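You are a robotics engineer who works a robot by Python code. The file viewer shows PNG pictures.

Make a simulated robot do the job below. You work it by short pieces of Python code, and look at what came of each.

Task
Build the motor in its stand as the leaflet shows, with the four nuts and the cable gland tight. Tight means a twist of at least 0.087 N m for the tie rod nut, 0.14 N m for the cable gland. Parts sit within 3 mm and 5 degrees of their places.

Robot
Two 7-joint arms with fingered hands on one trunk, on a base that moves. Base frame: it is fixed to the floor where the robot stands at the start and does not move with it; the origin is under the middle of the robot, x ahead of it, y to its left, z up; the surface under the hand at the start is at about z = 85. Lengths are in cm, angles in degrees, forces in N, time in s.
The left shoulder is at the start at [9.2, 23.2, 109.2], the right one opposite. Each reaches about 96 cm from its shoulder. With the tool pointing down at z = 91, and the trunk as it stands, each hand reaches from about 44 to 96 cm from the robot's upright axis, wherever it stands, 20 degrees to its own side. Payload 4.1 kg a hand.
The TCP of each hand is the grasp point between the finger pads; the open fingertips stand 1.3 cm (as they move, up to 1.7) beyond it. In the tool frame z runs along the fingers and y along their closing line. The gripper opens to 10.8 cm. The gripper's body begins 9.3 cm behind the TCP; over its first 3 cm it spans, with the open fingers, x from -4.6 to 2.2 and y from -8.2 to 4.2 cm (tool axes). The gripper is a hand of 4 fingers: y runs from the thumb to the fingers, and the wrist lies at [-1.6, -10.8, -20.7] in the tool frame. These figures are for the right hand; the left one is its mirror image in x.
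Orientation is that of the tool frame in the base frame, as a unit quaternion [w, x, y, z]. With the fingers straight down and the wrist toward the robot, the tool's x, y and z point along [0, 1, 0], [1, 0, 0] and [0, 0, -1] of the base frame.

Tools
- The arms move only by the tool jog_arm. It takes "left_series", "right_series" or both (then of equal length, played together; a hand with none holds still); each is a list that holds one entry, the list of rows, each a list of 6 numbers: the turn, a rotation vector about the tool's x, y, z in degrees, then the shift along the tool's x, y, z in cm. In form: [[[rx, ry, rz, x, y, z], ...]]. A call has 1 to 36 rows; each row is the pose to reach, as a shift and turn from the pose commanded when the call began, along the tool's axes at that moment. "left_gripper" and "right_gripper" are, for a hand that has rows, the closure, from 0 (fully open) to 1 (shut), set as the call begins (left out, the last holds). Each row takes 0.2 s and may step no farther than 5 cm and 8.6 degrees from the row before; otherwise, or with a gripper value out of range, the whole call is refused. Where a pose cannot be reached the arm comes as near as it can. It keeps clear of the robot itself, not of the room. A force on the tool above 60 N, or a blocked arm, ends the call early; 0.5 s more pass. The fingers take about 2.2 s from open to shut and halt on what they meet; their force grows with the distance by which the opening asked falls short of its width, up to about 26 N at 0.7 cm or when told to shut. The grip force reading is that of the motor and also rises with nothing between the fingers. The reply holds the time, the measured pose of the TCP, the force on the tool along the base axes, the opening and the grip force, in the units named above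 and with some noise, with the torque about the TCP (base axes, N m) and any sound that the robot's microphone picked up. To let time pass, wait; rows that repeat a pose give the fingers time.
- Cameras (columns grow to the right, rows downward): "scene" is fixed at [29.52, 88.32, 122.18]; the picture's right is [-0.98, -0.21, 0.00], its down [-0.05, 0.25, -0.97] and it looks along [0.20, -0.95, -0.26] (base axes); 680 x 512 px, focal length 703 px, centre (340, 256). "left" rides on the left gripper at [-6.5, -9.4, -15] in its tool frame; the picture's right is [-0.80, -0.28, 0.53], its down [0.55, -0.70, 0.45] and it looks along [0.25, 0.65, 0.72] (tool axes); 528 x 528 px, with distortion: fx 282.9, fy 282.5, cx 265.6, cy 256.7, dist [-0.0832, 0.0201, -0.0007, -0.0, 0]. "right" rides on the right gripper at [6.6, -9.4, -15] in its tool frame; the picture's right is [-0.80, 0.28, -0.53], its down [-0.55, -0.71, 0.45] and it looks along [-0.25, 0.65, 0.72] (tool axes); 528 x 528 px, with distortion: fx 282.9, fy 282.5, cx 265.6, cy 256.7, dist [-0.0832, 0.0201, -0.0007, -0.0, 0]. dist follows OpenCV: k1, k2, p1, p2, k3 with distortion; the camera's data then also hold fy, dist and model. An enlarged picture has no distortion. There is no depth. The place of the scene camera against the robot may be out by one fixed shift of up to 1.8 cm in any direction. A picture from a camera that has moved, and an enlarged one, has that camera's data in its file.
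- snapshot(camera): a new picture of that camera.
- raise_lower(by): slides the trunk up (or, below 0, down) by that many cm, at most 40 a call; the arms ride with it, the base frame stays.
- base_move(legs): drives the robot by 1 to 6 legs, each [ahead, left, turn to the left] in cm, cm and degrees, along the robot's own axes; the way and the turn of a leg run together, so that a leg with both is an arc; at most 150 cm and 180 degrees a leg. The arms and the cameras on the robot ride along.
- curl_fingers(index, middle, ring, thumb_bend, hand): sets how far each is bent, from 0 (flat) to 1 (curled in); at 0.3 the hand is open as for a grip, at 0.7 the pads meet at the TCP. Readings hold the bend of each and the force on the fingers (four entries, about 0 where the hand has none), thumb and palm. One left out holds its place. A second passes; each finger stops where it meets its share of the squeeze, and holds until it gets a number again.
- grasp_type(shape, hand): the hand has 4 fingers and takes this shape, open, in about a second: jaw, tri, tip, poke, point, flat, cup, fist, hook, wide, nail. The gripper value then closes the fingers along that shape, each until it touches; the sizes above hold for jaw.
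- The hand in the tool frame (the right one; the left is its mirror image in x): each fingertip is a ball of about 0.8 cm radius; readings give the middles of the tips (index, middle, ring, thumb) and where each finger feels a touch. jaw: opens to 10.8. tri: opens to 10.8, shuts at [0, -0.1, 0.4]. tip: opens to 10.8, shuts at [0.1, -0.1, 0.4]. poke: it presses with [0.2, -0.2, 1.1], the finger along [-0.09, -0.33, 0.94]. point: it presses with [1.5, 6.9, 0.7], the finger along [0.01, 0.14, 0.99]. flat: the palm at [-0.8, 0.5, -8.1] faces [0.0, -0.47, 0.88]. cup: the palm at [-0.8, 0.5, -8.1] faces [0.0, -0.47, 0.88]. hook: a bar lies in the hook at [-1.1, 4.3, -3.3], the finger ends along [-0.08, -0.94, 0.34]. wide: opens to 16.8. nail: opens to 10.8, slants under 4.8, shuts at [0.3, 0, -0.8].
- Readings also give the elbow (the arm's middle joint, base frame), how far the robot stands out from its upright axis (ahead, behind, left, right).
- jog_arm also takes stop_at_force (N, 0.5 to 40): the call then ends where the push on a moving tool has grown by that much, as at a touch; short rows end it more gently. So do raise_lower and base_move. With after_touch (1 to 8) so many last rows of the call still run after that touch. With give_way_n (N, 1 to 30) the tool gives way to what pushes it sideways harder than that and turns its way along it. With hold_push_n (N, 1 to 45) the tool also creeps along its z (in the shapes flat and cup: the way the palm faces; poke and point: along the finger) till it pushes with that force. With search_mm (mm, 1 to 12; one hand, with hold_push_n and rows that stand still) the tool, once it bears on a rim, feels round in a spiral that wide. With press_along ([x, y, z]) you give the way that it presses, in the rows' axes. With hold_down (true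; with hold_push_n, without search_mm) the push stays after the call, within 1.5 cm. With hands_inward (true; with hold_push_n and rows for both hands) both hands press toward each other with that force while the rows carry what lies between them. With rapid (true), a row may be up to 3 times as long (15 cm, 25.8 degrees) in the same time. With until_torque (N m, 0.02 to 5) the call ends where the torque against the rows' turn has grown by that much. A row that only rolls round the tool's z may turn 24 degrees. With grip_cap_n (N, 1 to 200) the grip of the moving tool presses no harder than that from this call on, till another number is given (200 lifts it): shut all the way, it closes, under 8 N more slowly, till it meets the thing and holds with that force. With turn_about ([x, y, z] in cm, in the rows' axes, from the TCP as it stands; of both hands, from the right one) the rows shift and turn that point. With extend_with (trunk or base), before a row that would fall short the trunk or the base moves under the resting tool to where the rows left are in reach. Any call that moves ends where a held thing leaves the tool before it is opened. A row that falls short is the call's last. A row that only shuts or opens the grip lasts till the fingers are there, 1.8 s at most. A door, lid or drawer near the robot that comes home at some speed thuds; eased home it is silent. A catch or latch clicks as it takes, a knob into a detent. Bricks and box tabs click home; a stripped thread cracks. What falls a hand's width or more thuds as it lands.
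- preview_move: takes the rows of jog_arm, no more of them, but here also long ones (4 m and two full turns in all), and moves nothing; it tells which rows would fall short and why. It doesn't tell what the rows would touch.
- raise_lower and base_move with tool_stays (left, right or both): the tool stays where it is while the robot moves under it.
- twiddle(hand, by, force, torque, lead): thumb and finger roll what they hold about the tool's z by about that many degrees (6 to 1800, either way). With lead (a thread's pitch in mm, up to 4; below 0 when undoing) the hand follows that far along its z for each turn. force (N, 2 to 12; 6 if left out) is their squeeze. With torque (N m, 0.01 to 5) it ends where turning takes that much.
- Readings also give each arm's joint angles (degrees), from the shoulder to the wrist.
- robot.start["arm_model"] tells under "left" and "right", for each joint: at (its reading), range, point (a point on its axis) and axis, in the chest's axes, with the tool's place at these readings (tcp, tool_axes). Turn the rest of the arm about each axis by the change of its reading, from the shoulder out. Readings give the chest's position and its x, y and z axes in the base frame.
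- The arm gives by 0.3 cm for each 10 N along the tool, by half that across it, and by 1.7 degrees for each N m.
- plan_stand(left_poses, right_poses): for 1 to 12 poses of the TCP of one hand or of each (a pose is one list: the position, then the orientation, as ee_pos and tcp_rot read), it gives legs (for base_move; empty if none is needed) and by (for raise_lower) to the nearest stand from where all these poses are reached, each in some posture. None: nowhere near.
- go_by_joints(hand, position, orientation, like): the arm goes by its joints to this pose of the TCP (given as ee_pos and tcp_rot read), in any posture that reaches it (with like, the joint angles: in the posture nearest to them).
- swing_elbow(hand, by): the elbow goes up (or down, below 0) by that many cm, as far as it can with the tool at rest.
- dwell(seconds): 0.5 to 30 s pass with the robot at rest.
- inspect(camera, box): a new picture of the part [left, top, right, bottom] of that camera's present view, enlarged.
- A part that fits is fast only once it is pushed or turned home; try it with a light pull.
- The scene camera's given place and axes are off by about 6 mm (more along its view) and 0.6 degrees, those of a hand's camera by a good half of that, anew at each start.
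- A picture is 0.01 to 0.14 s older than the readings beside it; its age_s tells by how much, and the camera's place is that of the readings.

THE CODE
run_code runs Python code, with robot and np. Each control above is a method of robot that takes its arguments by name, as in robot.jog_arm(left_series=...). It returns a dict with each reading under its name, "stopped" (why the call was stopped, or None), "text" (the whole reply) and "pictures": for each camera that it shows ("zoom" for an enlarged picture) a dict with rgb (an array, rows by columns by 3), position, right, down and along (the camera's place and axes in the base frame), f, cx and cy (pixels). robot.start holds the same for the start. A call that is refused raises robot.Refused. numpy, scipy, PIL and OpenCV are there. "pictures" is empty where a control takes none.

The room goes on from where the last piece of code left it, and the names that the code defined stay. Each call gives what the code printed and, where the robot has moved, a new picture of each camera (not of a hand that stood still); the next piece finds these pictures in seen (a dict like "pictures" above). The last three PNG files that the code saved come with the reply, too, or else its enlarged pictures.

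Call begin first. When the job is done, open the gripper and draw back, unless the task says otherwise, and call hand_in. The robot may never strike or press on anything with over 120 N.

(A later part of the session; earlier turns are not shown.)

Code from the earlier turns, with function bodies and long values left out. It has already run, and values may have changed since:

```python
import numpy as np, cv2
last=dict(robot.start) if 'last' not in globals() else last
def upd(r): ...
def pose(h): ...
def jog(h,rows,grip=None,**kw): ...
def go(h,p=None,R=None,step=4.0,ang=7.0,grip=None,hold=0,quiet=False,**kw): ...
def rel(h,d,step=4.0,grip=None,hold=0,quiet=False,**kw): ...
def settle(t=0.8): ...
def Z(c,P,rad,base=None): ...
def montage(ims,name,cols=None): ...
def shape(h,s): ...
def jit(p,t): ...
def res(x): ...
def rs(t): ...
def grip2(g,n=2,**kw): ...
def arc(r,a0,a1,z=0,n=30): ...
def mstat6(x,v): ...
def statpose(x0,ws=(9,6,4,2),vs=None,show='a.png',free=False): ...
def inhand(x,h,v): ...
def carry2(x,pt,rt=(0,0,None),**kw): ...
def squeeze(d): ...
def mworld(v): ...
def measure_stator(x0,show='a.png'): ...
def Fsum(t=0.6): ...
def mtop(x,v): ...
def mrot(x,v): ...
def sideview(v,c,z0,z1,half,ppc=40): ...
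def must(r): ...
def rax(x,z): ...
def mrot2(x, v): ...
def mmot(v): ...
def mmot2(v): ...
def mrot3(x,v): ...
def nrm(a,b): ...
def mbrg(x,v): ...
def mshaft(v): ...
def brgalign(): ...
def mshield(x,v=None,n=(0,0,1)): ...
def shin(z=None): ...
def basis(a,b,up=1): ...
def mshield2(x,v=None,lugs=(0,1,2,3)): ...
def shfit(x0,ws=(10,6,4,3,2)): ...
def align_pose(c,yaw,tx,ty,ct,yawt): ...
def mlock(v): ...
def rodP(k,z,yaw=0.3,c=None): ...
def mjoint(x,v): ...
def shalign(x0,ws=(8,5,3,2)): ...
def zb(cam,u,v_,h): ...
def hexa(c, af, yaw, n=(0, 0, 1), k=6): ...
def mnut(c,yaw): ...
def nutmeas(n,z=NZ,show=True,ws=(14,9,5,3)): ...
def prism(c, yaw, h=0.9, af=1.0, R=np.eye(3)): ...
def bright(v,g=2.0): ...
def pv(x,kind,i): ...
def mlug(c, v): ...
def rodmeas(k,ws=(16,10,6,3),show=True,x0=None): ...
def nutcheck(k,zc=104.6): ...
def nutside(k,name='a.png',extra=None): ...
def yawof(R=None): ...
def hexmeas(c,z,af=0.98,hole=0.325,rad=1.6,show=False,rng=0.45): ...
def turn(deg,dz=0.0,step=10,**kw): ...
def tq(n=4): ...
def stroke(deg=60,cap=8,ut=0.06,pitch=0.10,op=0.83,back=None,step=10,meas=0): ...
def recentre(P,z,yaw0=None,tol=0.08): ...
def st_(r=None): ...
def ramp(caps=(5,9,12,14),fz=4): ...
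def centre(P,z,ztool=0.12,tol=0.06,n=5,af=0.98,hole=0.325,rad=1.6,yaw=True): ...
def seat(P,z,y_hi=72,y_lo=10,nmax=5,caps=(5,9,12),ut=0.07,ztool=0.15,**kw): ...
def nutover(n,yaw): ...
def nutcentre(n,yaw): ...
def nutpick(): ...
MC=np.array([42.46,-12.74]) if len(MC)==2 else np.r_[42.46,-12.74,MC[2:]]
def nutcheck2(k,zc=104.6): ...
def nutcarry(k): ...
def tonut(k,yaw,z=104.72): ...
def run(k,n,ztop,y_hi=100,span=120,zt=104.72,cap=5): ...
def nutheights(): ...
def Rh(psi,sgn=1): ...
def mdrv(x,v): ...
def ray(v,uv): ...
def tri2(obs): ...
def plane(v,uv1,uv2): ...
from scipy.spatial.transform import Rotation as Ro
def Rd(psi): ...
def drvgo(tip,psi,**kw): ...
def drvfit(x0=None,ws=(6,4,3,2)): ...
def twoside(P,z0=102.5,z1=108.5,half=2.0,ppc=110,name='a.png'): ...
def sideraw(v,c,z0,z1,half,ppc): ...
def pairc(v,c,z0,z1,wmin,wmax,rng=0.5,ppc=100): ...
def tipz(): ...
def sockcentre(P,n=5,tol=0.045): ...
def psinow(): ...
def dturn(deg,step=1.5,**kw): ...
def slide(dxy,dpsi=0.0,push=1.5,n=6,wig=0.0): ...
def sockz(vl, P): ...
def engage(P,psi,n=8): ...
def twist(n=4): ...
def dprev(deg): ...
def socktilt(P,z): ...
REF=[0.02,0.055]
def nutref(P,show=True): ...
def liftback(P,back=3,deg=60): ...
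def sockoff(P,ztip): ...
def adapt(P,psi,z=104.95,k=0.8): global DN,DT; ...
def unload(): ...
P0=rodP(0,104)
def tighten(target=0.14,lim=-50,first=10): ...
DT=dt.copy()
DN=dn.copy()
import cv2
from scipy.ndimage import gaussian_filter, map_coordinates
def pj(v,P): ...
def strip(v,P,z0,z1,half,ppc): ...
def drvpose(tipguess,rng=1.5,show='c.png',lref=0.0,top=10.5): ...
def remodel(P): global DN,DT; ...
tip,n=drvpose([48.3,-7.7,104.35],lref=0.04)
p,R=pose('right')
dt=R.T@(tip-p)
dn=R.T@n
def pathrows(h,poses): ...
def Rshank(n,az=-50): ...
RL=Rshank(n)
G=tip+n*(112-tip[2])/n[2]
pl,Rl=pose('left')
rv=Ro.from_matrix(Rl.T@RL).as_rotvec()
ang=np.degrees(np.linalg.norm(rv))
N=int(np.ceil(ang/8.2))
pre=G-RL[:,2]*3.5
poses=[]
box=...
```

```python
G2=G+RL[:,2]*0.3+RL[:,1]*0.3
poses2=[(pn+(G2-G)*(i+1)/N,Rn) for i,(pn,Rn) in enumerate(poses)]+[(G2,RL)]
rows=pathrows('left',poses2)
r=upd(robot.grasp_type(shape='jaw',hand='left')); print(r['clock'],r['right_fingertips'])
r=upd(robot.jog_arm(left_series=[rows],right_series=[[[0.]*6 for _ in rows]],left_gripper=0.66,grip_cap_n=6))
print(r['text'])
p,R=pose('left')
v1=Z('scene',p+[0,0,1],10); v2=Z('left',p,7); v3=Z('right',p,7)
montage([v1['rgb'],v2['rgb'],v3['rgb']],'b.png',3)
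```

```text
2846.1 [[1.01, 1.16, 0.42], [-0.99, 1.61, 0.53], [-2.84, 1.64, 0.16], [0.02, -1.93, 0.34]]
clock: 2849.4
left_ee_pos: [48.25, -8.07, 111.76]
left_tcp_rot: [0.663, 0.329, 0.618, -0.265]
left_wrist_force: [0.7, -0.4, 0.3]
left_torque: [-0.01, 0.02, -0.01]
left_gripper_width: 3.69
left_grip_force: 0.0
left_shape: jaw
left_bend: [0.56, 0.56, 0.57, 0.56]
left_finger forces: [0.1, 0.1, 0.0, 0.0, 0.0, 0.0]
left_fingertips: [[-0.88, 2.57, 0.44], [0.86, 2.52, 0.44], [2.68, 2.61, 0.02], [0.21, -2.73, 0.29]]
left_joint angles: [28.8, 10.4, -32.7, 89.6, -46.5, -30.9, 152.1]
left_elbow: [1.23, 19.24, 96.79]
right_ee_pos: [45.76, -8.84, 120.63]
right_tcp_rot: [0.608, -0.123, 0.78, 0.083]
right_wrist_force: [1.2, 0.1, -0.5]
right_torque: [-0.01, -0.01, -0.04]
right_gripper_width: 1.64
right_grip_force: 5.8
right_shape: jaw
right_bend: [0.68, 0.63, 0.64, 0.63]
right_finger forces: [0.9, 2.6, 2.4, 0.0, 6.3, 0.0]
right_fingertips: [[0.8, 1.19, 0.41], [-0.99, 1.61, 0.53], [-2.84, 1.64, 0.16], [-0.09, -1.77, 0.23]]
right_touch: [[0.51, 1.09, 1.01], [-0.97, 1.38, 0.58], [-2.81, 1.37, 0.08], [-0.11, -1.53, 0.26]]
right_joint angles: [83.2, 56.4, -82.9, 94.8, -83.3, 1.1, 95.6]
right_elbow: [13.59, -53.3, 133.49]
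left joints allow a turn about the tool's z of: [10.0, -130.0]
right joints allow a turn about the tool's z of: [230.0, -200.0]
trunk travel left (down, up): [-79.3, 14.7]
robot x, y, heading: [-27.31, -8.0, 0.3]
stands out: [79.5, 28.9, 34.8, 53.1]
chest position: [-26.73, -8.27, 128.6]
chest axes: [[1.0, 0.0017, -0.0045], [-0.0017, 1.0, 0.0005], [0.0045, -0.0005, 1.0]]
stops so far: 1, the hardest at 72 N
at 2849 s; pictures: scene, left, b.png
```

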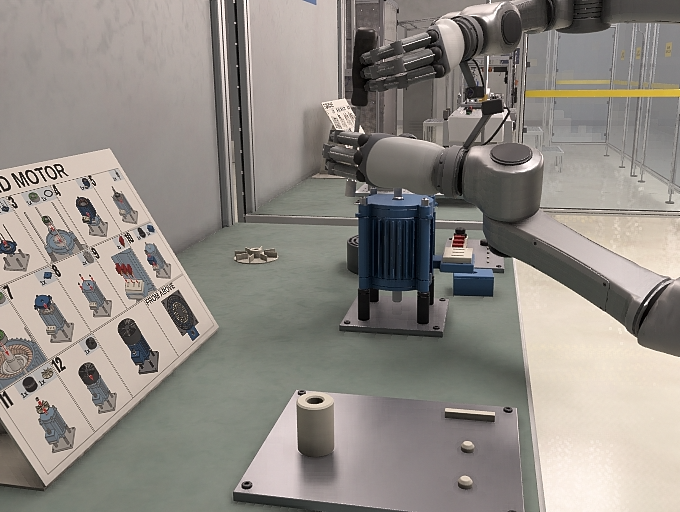

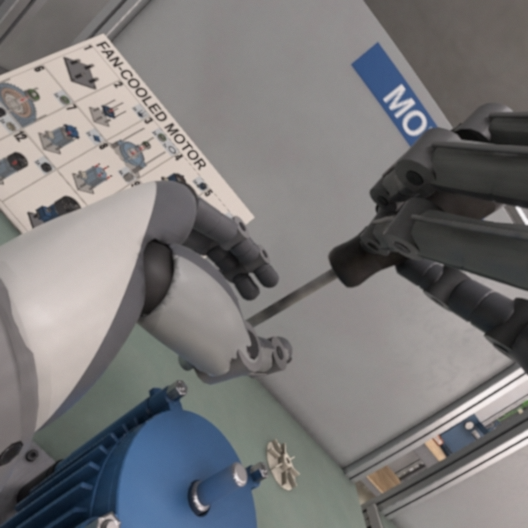

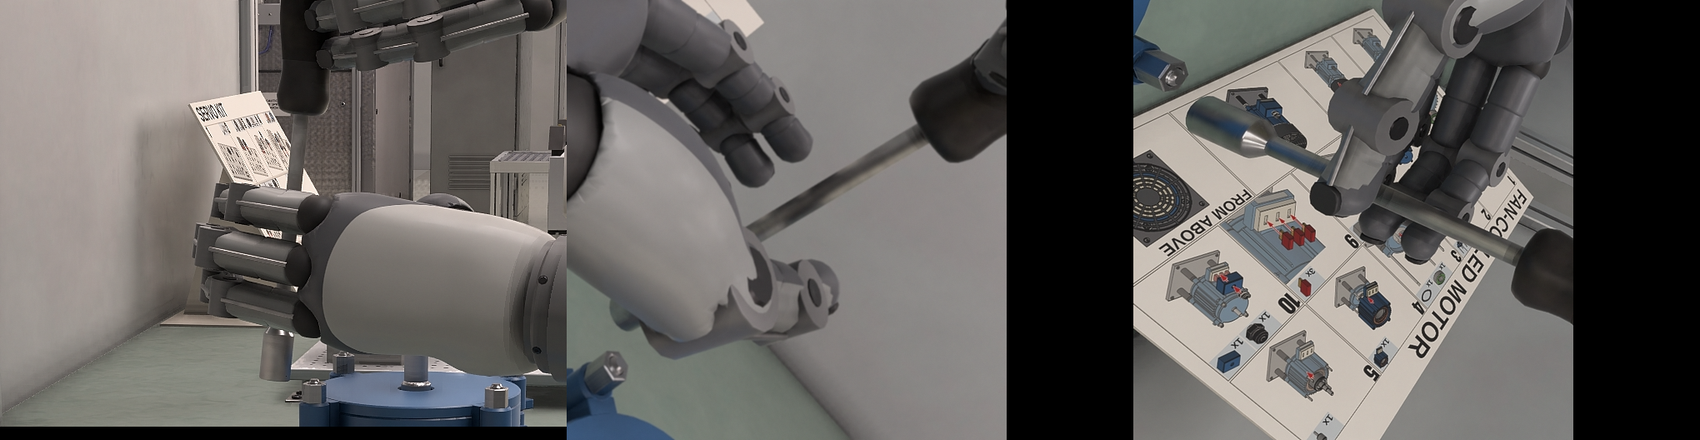

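```python
def rayv(v,u,w): 
    d=np.array(v['along'])+np.array(v['right'])*(u-v['cx'])/v['f']+np.array(v['down'])*(w-v['cy'])/v['f']; return d/np.linalg.norm(d)
print(v1['rgb'].shape,v2['rgb'].shape)
s1=567/v1['rgb'].shape[1]; s2=440/v2['rgb'].shape[1]
planes=[]
for v,s,o,pts in ((v1,s1,0,[(298,150),(275,378)]),(v2,s2,567,[(917,139),(760,226)]),(v3,s2,1133,[(1515,250),(1290,152)])):
    a,b=[rayv(v,(u-o)/s,w/s) for u,w in pts]; nn=np.cross(a,b); nn/=np.linalg.norm(nn); planes.append((nn,nn@np.array(v['position'])))
pl,Rl=pose('left')
for x in (-0.9,0,1,2.8):
    A=np.array([Rl.T@q[0] for q in planes]); b=np.array([q[1]-q[0]@pl for q in planes])-A[:,0]*x
    sol=np.linalg.lstsq(A[:,1:],b,rcond=None)[0]; print(x,sol,A[:,1:]@sol-b)
```

```text
(512, 680, 3) (528, 528, 3)
-0.9 [-0.23 -0.44] [-0.04  0.03 -0.03]
0 [-0.2  -0.46] [-0.02  0.02 -0.02]
1 [-0.17 -0.48] [-0.01  0.01 -0.01]
2.8 [-0.12 -0.51] [ 0.02 -0.02  0.02]
at 2849 s; pictures: none, as the robot has not moved
```

```python
r=jog('left',[[0,0,0,0,-0.13,-0.55]]*6,grip=1.0,grip_cap_n=12)
for k in ['clock','left_gripper_width','left_grip_force','left_finger forces','left_fingertips','left_touch','left_wrist_force','right_wrist_force','right_finger forces','right_fingertips']: print(k,r.get(k))
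p,R=pose('left')
v1=Z('scene',p+[0,0,1],10); v2=Z('left',p,7); v3=Z('right',p,7)
montage([v1['rgb'],v2['rgb'],v3['rgb']],'b.png',3)
```

```text
clock 2852.1
left_gripper_width 0.08
left_grip_force 11.7
left_finger forces [6.9, 1.7, 2.4, 0.0, 11.2, 0.1]
left_fingertips [[-0.91, 0.33, 0.48], [0.96, 0.5, 0.26], [2.68, 0.48, 0.13], [-0.01, -1.34, 0.31]]
left_touch [[-0.9, -0.07, 0.13], [1.02, -0.09, 0.09], [2.7, -0.05, 0.06], [-0.02, -0.74, 0.25]]
left_wrist_force [0.5, 0.6, 0.3]
right_wrist_force [0.1, 0.6, -1.2]
right_finger forces [1.5, 2.5, 2.1, 0.0, 5.6, 0.0]
right_fingertips [[0.8, 1.19, 0.41], [-0.99, 1.61, 0.53], [-2.84, 1.64, 0.16], [-0.09, -1.77, 0.23]]
at 2852 s; pictures: scene, left, b.png
```

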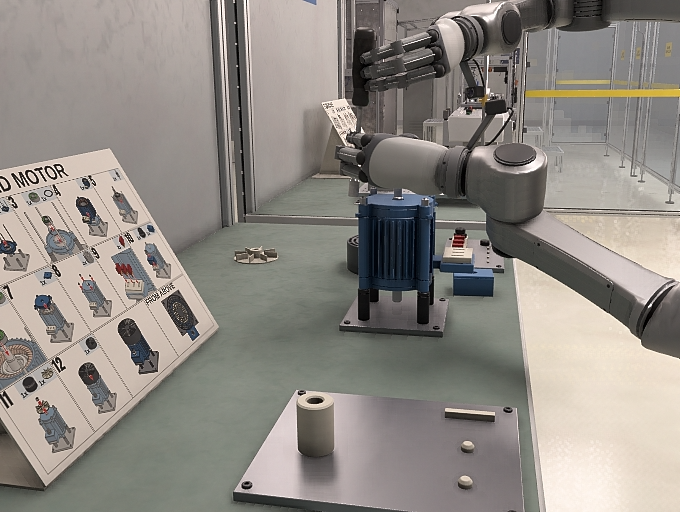

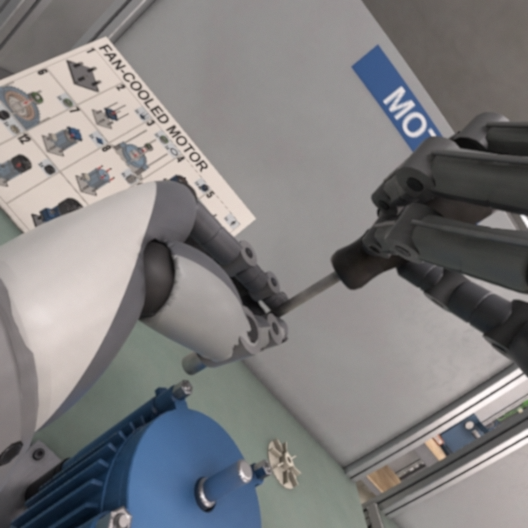

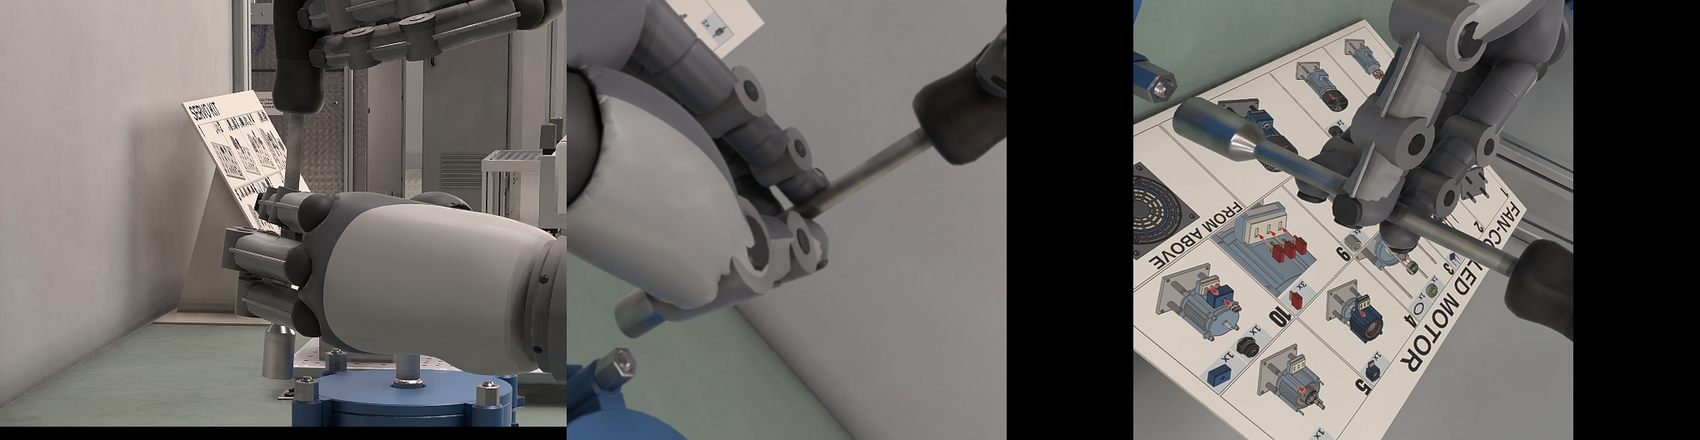

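```python
r=jog('right',[[0]*6]*3,grip=0.55)
for k in ['clock','left_finger forces','left_touch','left_wrist_force','right_gripper_width','right_finger forces','right_fingertips']: print(k,r.get(k))
def drvline(tipguess,segs,cams=('scene','right'),rng=1.2,show='c.png',top=13,smax=0.2):
    P=np.array(tipguess[:2]); z=tipguess[2]; out=[]; ims=[]
    for cam in cams:
        v=Z(cam,[P[0],P[1],z+top/2],top*0.62)
        im,s,zz,e=strip(v,P,z,z+top,4.0,50); g=np.linalg.norm(gaussian_filter(im,(1,1.2,0),order=(0,1,0)),axis=2); g=np.minimum(g,np.percentile(g,92))
        h=zz-z; rad=np.where(h<2.5,0.735,0.34); use=np.zeros(len(h),bool)
        for a,b in segs[cam]: use|=(h>a)&(h<b)
        ii=np.nonzero(use)[0]; best=(-1,); offs=np.arange(-rng,rng,0.01)
        for sl in np.arange(-smax,smax,0.002):
            c=offs[:,None]+sl*h[ii][None,:]; sc=0
            for sg in (-1,1): sc=sc+np.sqrt(map_coordinates(g,[np.broadcast_to(ii,c.shape),(c+sg*rad[ii]+4.0)*50],order=1).mean(1))
            j=sc.argmax()
            if sc[j]>best[0]: best=(sc[j],offs[j],sl)
        print(cam,np.round(best,3))
        A=np.r_[P,z]+e*best[1]; B=np.r_[P,z+10]+e*(best[1]+10*best[2]); C=np.array(v['position']); nn=np.cross(A-C,B-C); nn/=np.linalg.norm(nn); out.append((nn,nn@C))
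        o=im.astype(np.uint8).copy()
        for i in ii:
            for sg in (-1,1): o[i,int(round((best[1]+best[2]*h[i]+sg*rad[i]+4)*50))]=(255,255,0)
        ims.append(cv2.resize(o[::-1],None,fx=1,fy=2))
    montage(ims,show); N=np.array([o[0] for o in out]); b=np.array([o[1] for o in out])
    a0=np.linalg.lstsq(N[:,:2],b-N[:,2]*z,rcond=None)[0]; a1=np.linalg.lstsq(N[:,:2],b-N[:,2]*(z+10),rcond=None)[0]
    n=np.r_[a1-a0,10]; return np.r_[a0,z],n/np.linalg.norm(n)
SEG={'scene':[(0.3,1.6),(9.6,12.3)],'right':[(0.6,2.0),(3.3,5.0),(9.8,12.3)]}
tip,n=drvline([48.6,-7.7,104.35],SEG); print(tip,n*100)
pl,Rl=pose('left'); print('left frame',Rl.T@(tip+n*7.5-pl),Rl.T@n)
p,R=pose('right'); dt=R.T@(tip-p); dn=R.T@n; print(dt,dn*100,'axis at x=0',dt-dn*dt[0]/dn[0])
```

```text
clock 2854.5
left_finger forces [6.7, 2.0, 2.1, 0.1, 10.8, 0.0]
left_touch [[-1.05, 0.03, 0.2], [0.98, 0.04, 0.12], [2.71, -0.1, 0.21], [0.02, -0.67, 0.08]]
left_wrist_force [0.0, 0.5, -0.4]
right_gripper_width 4.82
right_finger forces [0.0, 0.0, 0.1, 0.1, 0.1, 0.0]
right_fingertips [[0.74, 3.0, 0.52], [-0.99, 3.21, 0.39], [-2.67, 3.24, 0.07], [-0.26, -3.28, 0.31]]
scene [6.72 0.38 0.09]
right [ 7.64 -0.2  -0.06]
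[ 48.23  -7.81 104.35] [-8.85 -0.31 99.61]
left frame [-0.07 -0.29 -0.09] [-1.    0.04 -0.04]
[15.14  0.61  6.58] [-94.48   0.21 -32.76] axis at x=0 [0.   0.64 1.33]
at 2855 s; pictures: scene, right, c.png
```

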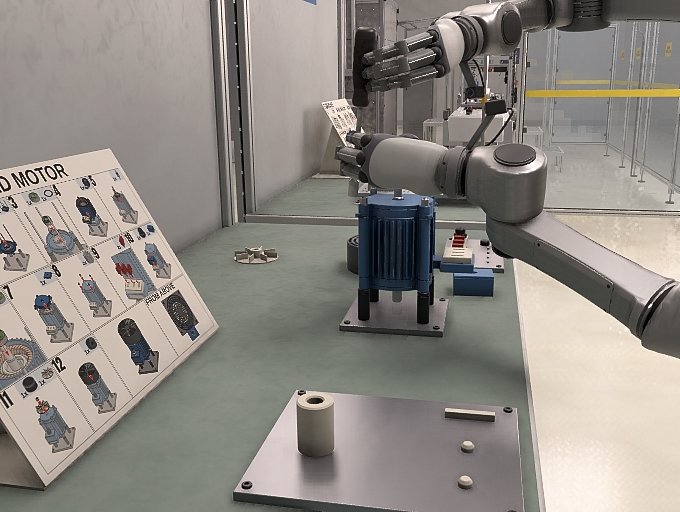

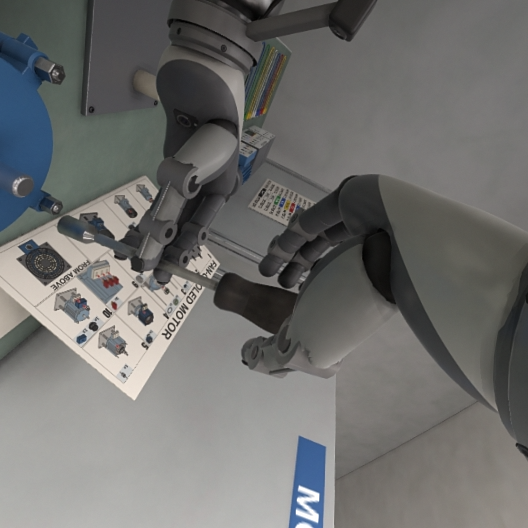

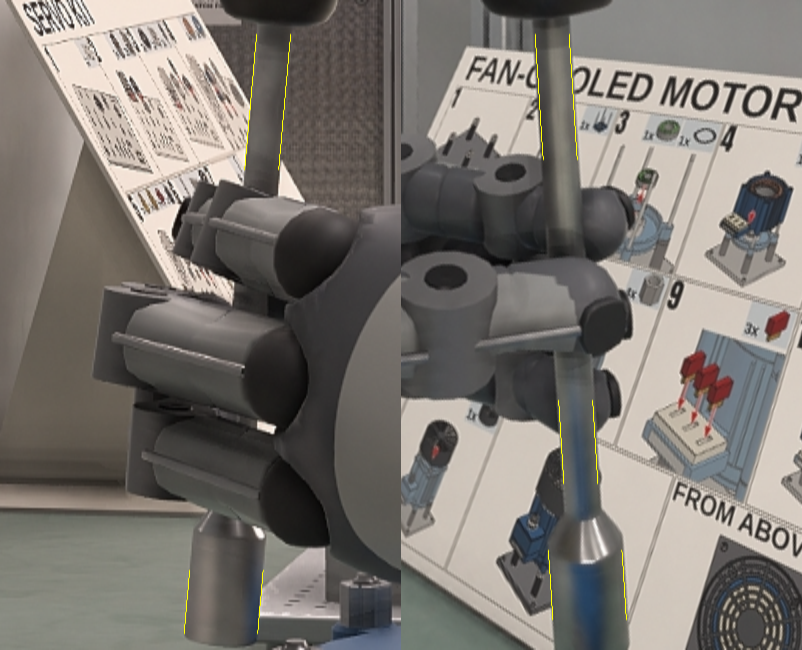

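```python
DNn=np.array([-0.996,-0.02,-0.08]); DNn/=np.linalg.norm(DNn); DTn=np.array([0,-0.2,0.12])-DNn*17.8
R0=Rh(17); a=R0@DNn; ax=np.cross(a,n); Rn=Ro.from_rotvec(ax/np.linalg.norm(ax)*np.arcsin(np.linalg.norm(ax))).as_matrix()@R0
pn=tip-Rn@DTn; print(pn,Rn)
go('right',pn,Rn,step=0.6,ang=3,stop_at_force=5); settle(0.5)
tip,n=drvline([48.3,-7.8,104.35],{'scene':[(0.3,1.6),(9.6,12.3)],'right':[(0.6,2.0),(3.3,4.5),(10.2,12.3)]}); print(tip,n*100)
p,R=pose('right'); dt=R.T@(tip-p); dn=R.T@n; print(dt,dn*100,'axis at x=0',dt-dn*dt[0]/dn[0])
v1=Z('scene',p+[0,0,-1],8); v2=Z('left',p,7); v3=Z('right',p,7)
montage([v1['rgb'],v2['rgb'],v3['rgb']],'b.png',3)
```

```text
[ 46.49  -7.71 122.07] [[ 0.02 -0.29  0.96]
 [-0.04  0.96  0.29]
 [-1.   -0.04  0.01]]
right p [ 46.37  -7.65 121.99] z [0.96 0.28 0.01] y [-0.28  0.96 -0.04] F [-0.5, 0.9, 0.7] T [0.01, -0.01, -0.01] w 4.82 gf 0.1 ff [0.1, 0.0, 0.0, 0.1, 0.1, 0.0] stop: None
scene [6.78 0.15 0.08]
right [ 7.18 -0.09 -0.08]
[ 48.15  -7.83 104.35] [-8.15  2.5  99.64]
[17.62  0.14  1.47] [-99.79   0.33  -6.46] axis at x=0 [0.   0.2  0.33]
at 2857 s; pictures: scene, right, c.png, b.png
```

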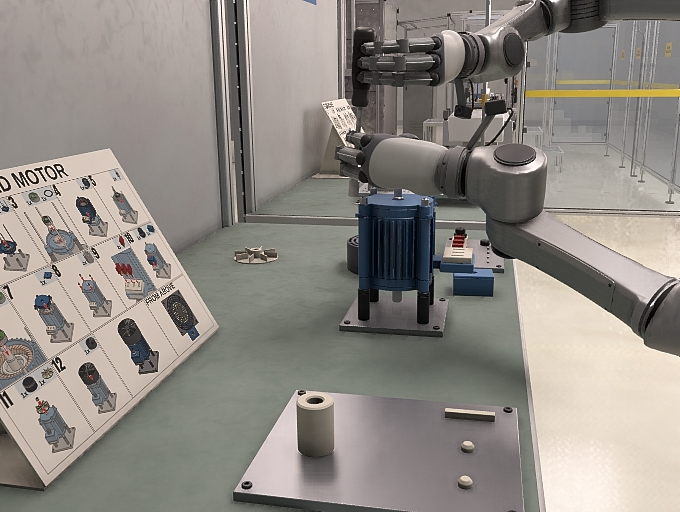

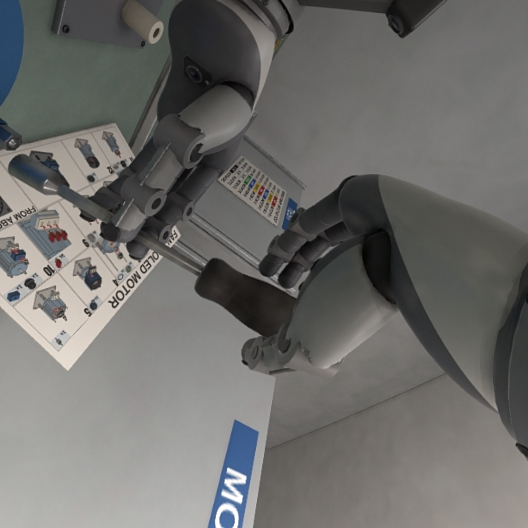

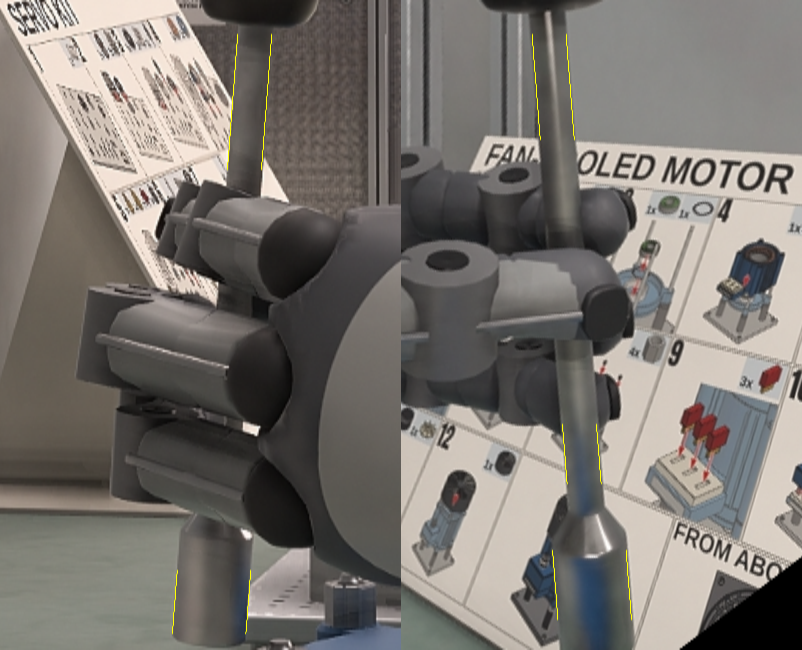

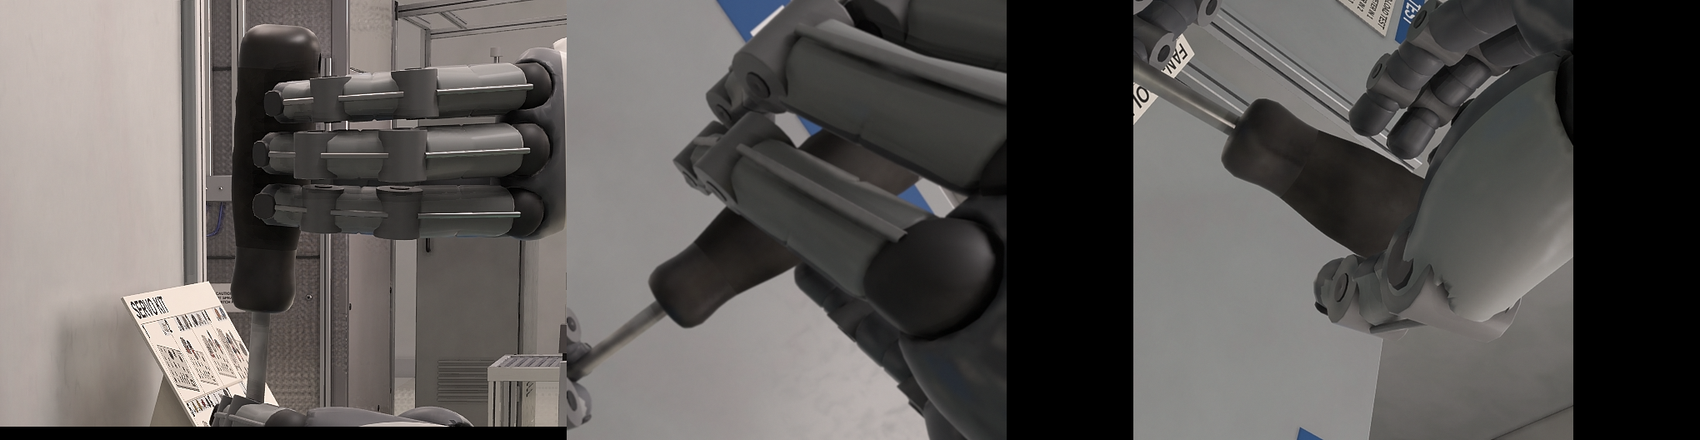

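```python
r=jog('right',[[0,0,0,0,0.4,0.28]]*2)
r=jog('right',[[0]*6]*5,grip=1.0,grip_cap_n=14)
for k in ['clock','left_finger forces','left_touch','left_wrist_force','right_wrist_force','right_gripper_width','right_finger forces','right_fingertips','right_touch']: print(k,r.get(k))
tip,n=drvline([48.2,-7.8,104.35],{'scene':[(0.3,1.6),(9.6,12.3)],'right':[(0.6,2.0),(3.3,4.5),(10.2,12.3)]}); print(tip,n*100)
p,R=pose('right'); dt=R.T@(tip-p); dn=R.T@n; print(dt,dn*100,'axis at x=0',dt-dn*dt[0]/dn[0])
```

```text
clock 2860.4
left_finger forces [6.3, 1.9, 2.2, 0.1, 10.6, 0.0]
left_touch [[-0.97, 0.04, 0.0], [0.99, 0.0, 0.14], [2.64, -0.12, 0.19], [0.0, -0.67, 0.13]]
left_wrist_force [-0.1, 0.5, 0.3]
right_wrist_force [0.1, -0.9, 0.3]
right_gripper_width 2.39
right_finger forces [7.4, 4.5, 2.1, 0.1, 14.2, 0.0]
right_fingertips [[0.79, 1.73, 0.5], [-0.91, 1.83, 0.41], [-2.79, 1.99, 0.04], [-0.18, -2.4, 0.31]]
right_touch [[0.84, 1.26, 0.31], [-0.9, 1.28, 0.29], [-2.82, 1.42, -0.08], [-0.18, -1.91, 0.22]]
scene [6.73 0.03 0.08]
right [ 7.24  0.15 -0.1 ]
[ 48.21  -8.02 104.35] [-9.1   4.43 99.49]
[17.68 -0.27  1.3 ] [-99.72   2.22  -7.14] axis at x=0 [0.   0.13 0.03]
at 2860 s; pictures: scene, right, c.png
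```

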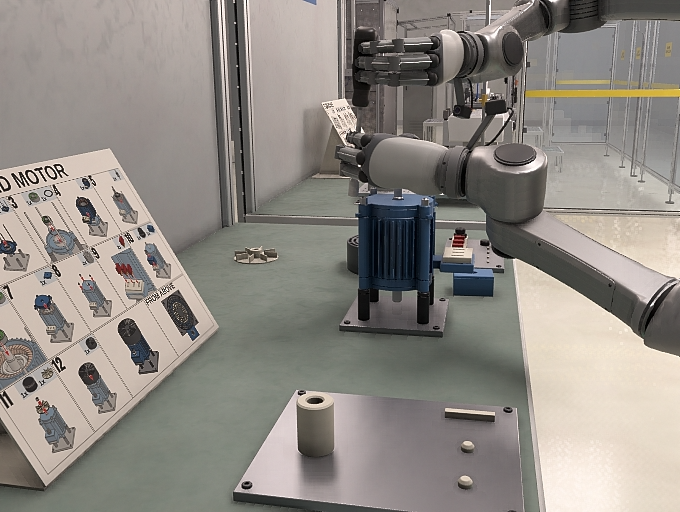

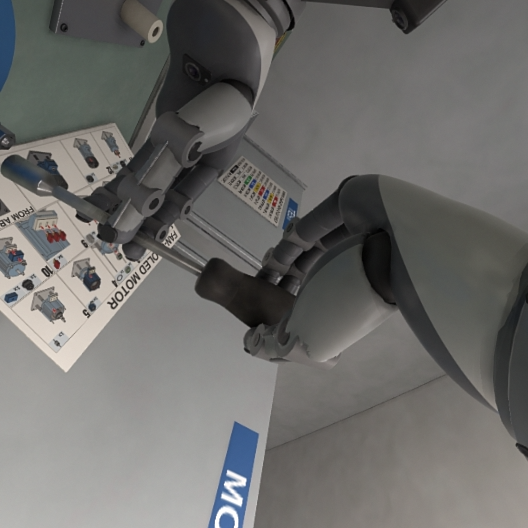

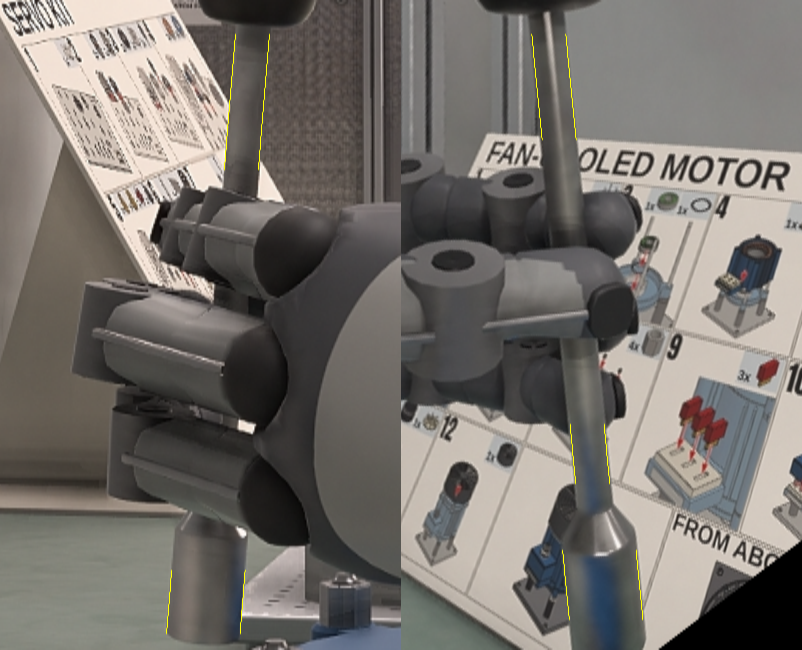

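```python
DT=dt.copy(); DN=dn.copy()
r=jog('left',[[0]*6]*3,grip=0.62)
print(r['right_wrist_force'],r['right_fingertips'],r['left_gripper_width'])
RLobs=Ro.from_quat([0.661,0.582,0.201,0.429]).as_matrix(); PLobs=np.array([29.0,0.7,102.7])
back=poses[::-1]+[(PLobs,RLobs)]
r=jog('left',pathrows('left',back),stop_at_force=None) if False else jog('left',pathrows('left',back))
print(r['stopped'],r['left_ee_pos'])
shape('left','fist'); settle(0.5)
for k in ['clock','right_gripper_width','right_finger forces','right_fingertips','right_touch']: print(k,last.get(k))
sockoff(P0,104.5)
p,R=pose('right'); g=p+R@DT; tip,n=drvpose([g[0],g[1],104.35],lref=REF[1]); dt=R.T@(tip-p); dn=R.T@n
print(tip,n*100,dt,dn*100,'axis at x=0',dt-dn*dt[0]/dn[0])
```

```text
[-0.4, 0.4, 0.0] [[0.79, 1.73, 0.5], [-0.91, 1.83, 0.41], [-2.78, 1.95, 0.05], [-0.18, -2.4, 0.31]] 3.99
None [29.12, 0.91, 102.96]
clock 2868.3
right_gripper_width 2.4
right_finger forces [7.9, 4.2, 2.0, 0.1, 14.1, 0.1]
right_fingertips [[0.87, 1.68, 0.37], [-1.01, 1.86, 0.36], [-2.78, 1.95, 0.05], [-0.18, -2.4, 0.31]]
right_touch [[0.82, 1.17, 0.32], [-1.01, 1.28, 0.21], [-2.86, 1.27, -0.07], [-0.23, -2.03, 0.18]]
scene 0.19-0.02 left -0.50-0.15 (1.11) [-0.31  0.73] tipz 104.50
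scene [8.21 0.05 0.08]
left [ 4.41  0.37 -0.02]
[ 48.11  -7.93 104.35] [-8.58  3.39 99.57] [17.69 -0.48  1.26] [-99.75   1.35  -6.9 ] axis at x=0 [ 0.   -0.24  0.04]
at 2868 s; pictures: scene, left, a.png, c.png
```

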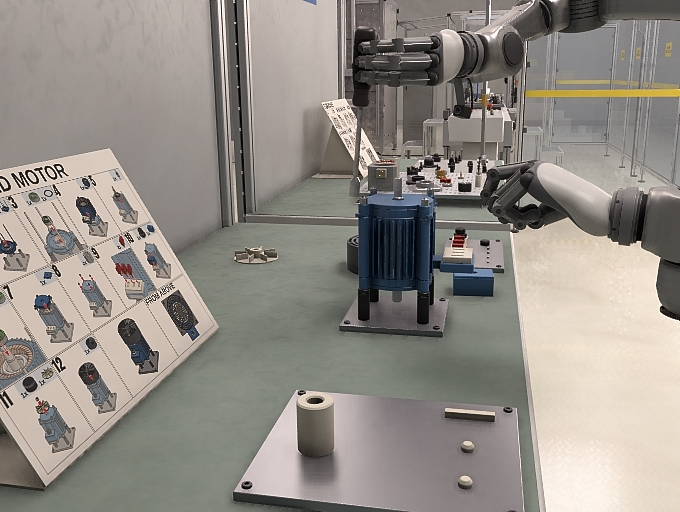

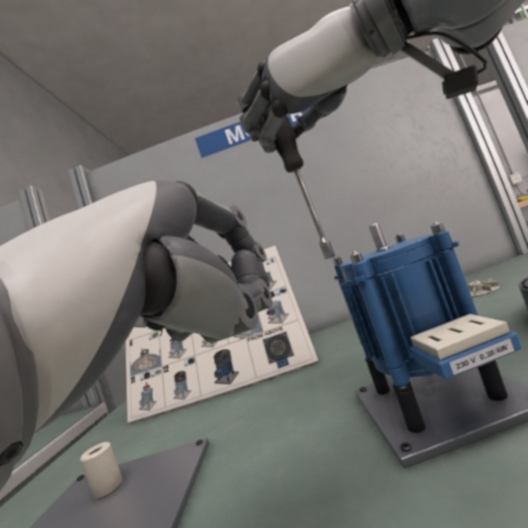

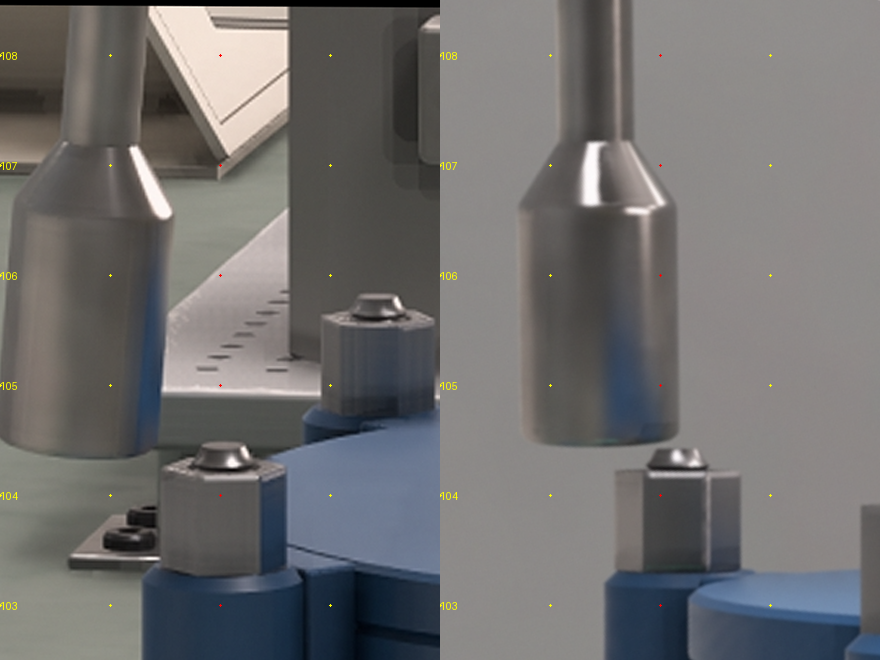

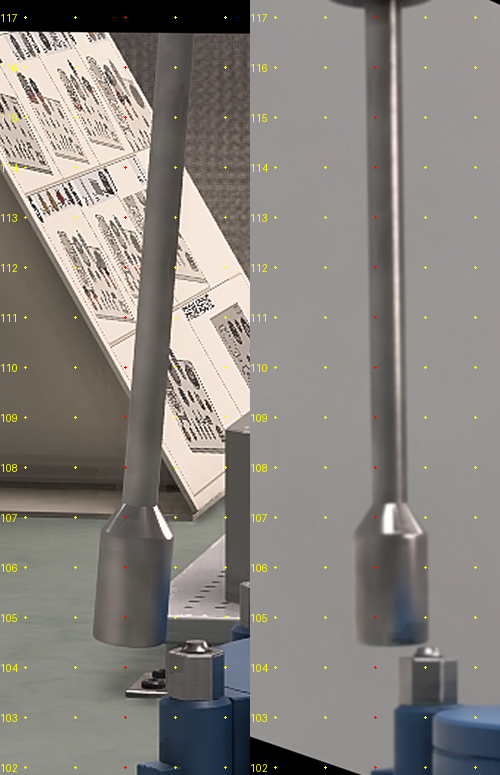

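```python
DT=dt.copy(); DN=dn.copy()
rel('right',[0,0,1.2],step=0.4,quiet=True)
drvgo([P0[0],P0[1],105.3],60,step=0.5,ang=4,quiet=True); settle(0.5)
sockoff(P0,tipz()+0.15); remodel(P0)
def holeview(name='b.png'):
    p,R=pose('right'); g=p+R@DT+R@DN*21.3; v=Z('scene',g,3.0)
    im,s,zz,e=strip(v,g,g[2]-2.2,g[2]+2.2,2.2,150); o=cv2.resize(np.clip(255*(im[::-1]/255)**0.5,0,255).astype(np.uint8),None,fx=1,fy=2); montage([o],name)
    print('near azimuth',np.degrees(np.arctan2(v['position'][1]-g[1],v['position'][0]-g[0])),'psi',psinow())
holeview()
```

```text
scene 0.04-0.02 left 0.23-0.15 (1.11) [-0.01 -0.08] tipz 105.41
scene [ 8.13  0.06 -0.01]
left [ 4.52  0.24 -0.  ]
tip [ 46.78  -8.44 105.26] [  0.81   0.04 100.  ] DT [17.69 -0.35  1.25] DN [-99.78   0.14  -6.61] axis at x=0 [ 0.   -0.32  0.08]
near azimuth 100.36986847910362 psi 60.33108235653586
at 2873 s; pictures: scene, right, a.png, c.png, b.png
```

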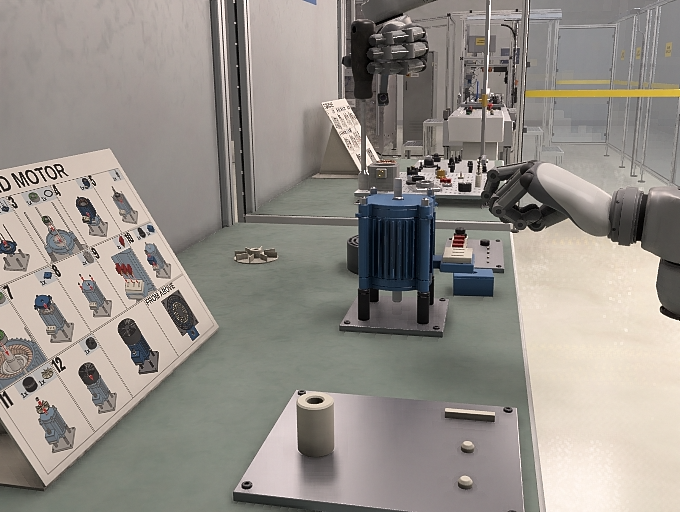

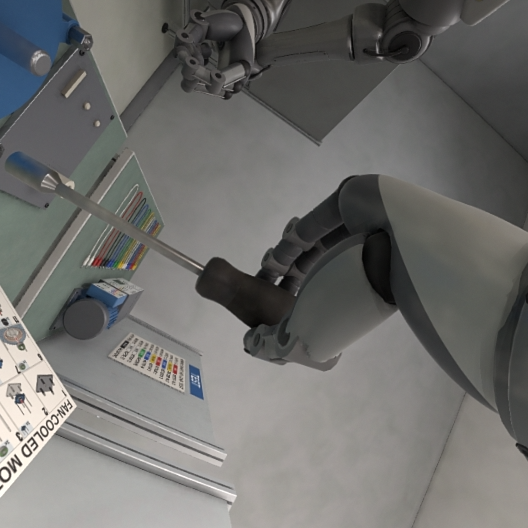

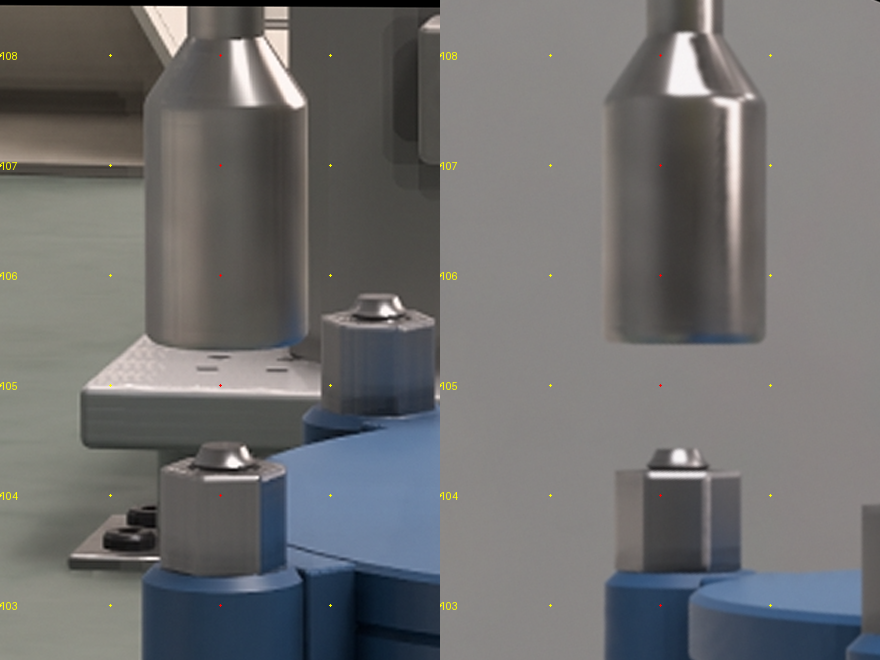

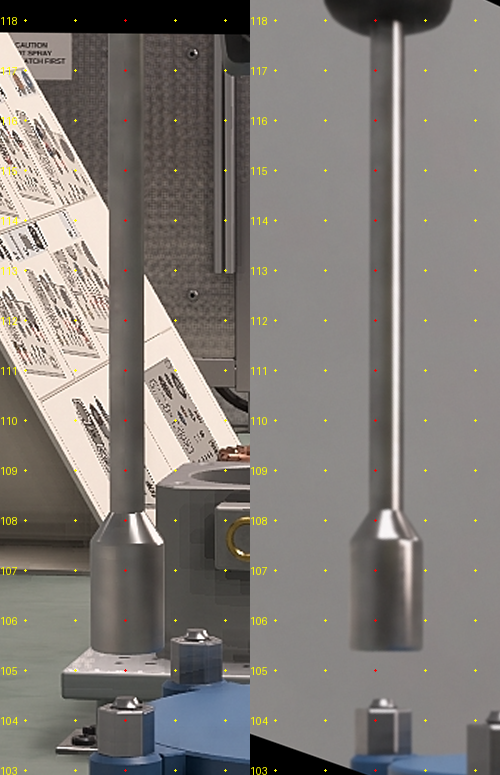

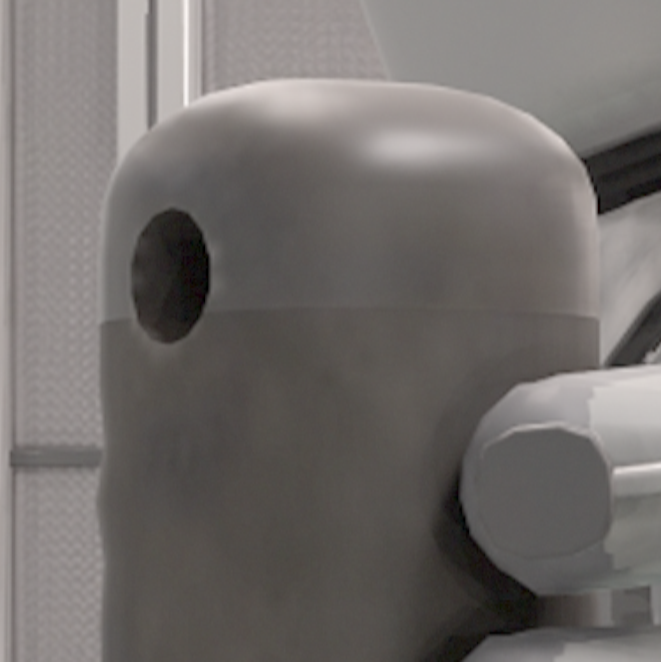

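```python
drvgo([P0[0],P0[1],104.8],24,step=0.5,ang=4,quiet=True); settle(0.5)
def engage(P,psi,n=8,push=1.3):
    for i in range(n):
        z=tipz(); d=sockoff(P,z+0.15)
        if z<103.85: return True
        if np.linalg.norm(d)>0.3: print('too far off'); return False
        r=slide(-d*0.9,dpsi=psinow()-psi,wig=2.5,push=push); print('   psi %.1f tipz %.2f'%(psinow(),tipz()),r['right_wrist_force'],r['stopped'])
    return tipz()<103.85
print(engage(P0,24,n=6), tipz(), psinow())
print(last['right_gripper_width'],last['right_finger forces'],last['right_fingertips'])
```

```text
scene -0.01-0.02 left 0.12-0.15 (1.11) [0.02 0.03] tipz 105.05
   psi 24.1 tipz 104.54 [-0.1, 0.5, -1.5] None
scene 0.04-0.02 left 0.20-0.14 (1.11) [-0.01 -0.06] tipz 104.69
   psi 23.8 tipz 104.20 [0.0, -0.8, -1.7] None
scene -0.01-0.02 left 0.31-0.15 (1.11) [ 0.06 -0.18] tipz 104.35
   psi 24.3 tipz 103.90 [-0.5, -0.3, -0.2] None
scene 0.04-0.02 left 0.16-0.15 (1.12) [-0.02 -0.01] tipz 104.05
   psi 23.8 tipz 103.75 [1.0, -0.5, -0.8] None
scene 0.04-0.02 left 0.14-0.15 (1.10) [-0.02  0.01] tipz 103.90
True 103.75143888743969 23.767180042927137
2.5 [7.2, 3.7, 1.1, 0.0, 11.0, 0.0] [[0.95, 1.49, 0.31], [-0.88, 1.61, 0.44], [-2.69, 1.77, -0.06], [-0.06, -2.29, 0.14]]
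at 2883 s; pictures: scene, right, a.png
```

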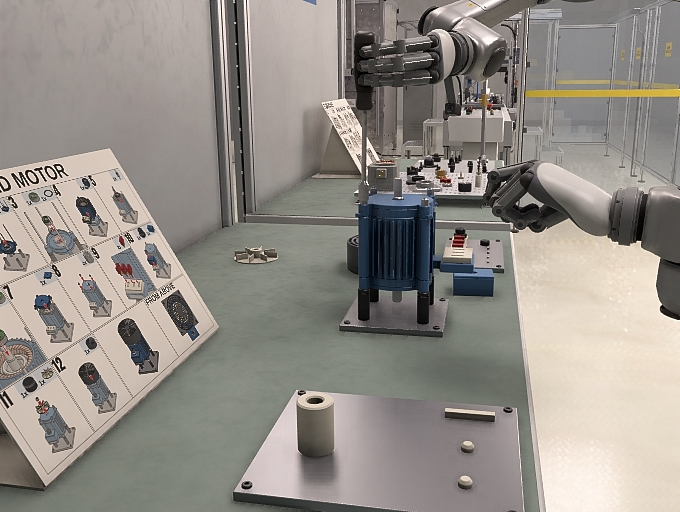

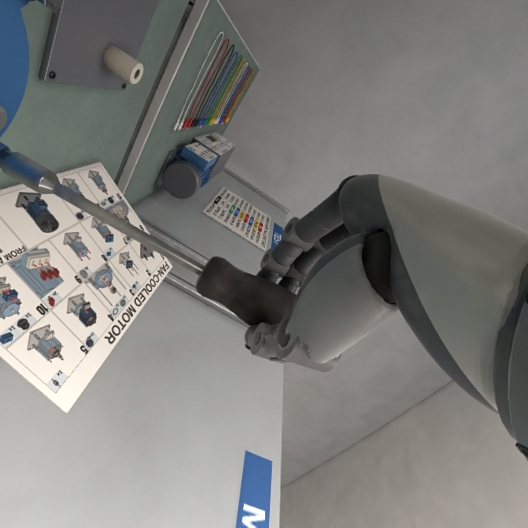

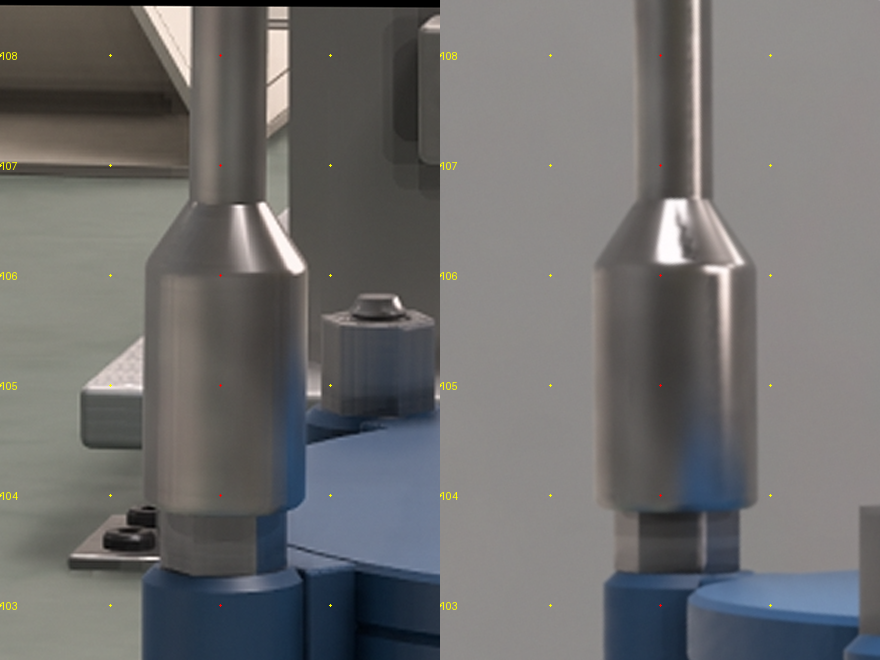

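```python
def seat(z=103.35):
    r=rel('right',[0,0,z-tipz()],step=0.1,stop_at_force=3,quiet=True); print('seat',tipz(),r['stopped'])
def tighten(target=0.14,lim=-52):
    t=0
    while psinow()>lim+2:
        if t<0.05:
            r=dturn(min(36,psinow()-lim),step=1.5,until_torque=0.07)
        else:
            r=dturn(min(5 if t<0.10 else 3,psinow()-lim),step=1.0)
        t,F,T=twist(4)
        print('psi %.1f tipz %.2f twist %.3f'%(psinow(),tipz(),t),F,r['stopped'],r.get('sound'),r['right_gripper_width'])
        if np.linalg.norm(F[:2])>3 or tipz()>103.75: print('check'); return False
        if t>target-0.015:
            t,F,T=twist(10); print('  mean',t)
            if t>target-0.005: return True
    return False
seat(); print(tighten())
twoside(P0)
print(last['right_gripper_width'],last['right_finger forces'],last['right_fingertips'])
```

```text
seat 103.40140957321967 None
psi -12.1 tipz 103.36 twist 0.003 [-0.06 -0.17 -0.53] None None 2.36
psi -48.1 tipz 103.48 twist 0.008 [ 0.11  0.14 -1.4 ] None None 2.31
psi -52.2 tipz 103.47 twist 0.006 [-0.13  0.11 -0.89] None None 2.31
False
2.35 [7.3, 3.0, 1.5, 0.1, 11.0, 0.0] [[0.78, 1.4, 0.34], [-0.87, 1.62, 0.43], [-2.72, 1.77, 0.0], [-0.07, -2.39, 0.33]]
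at 2908 s; pictures: scene, right, a.png
```

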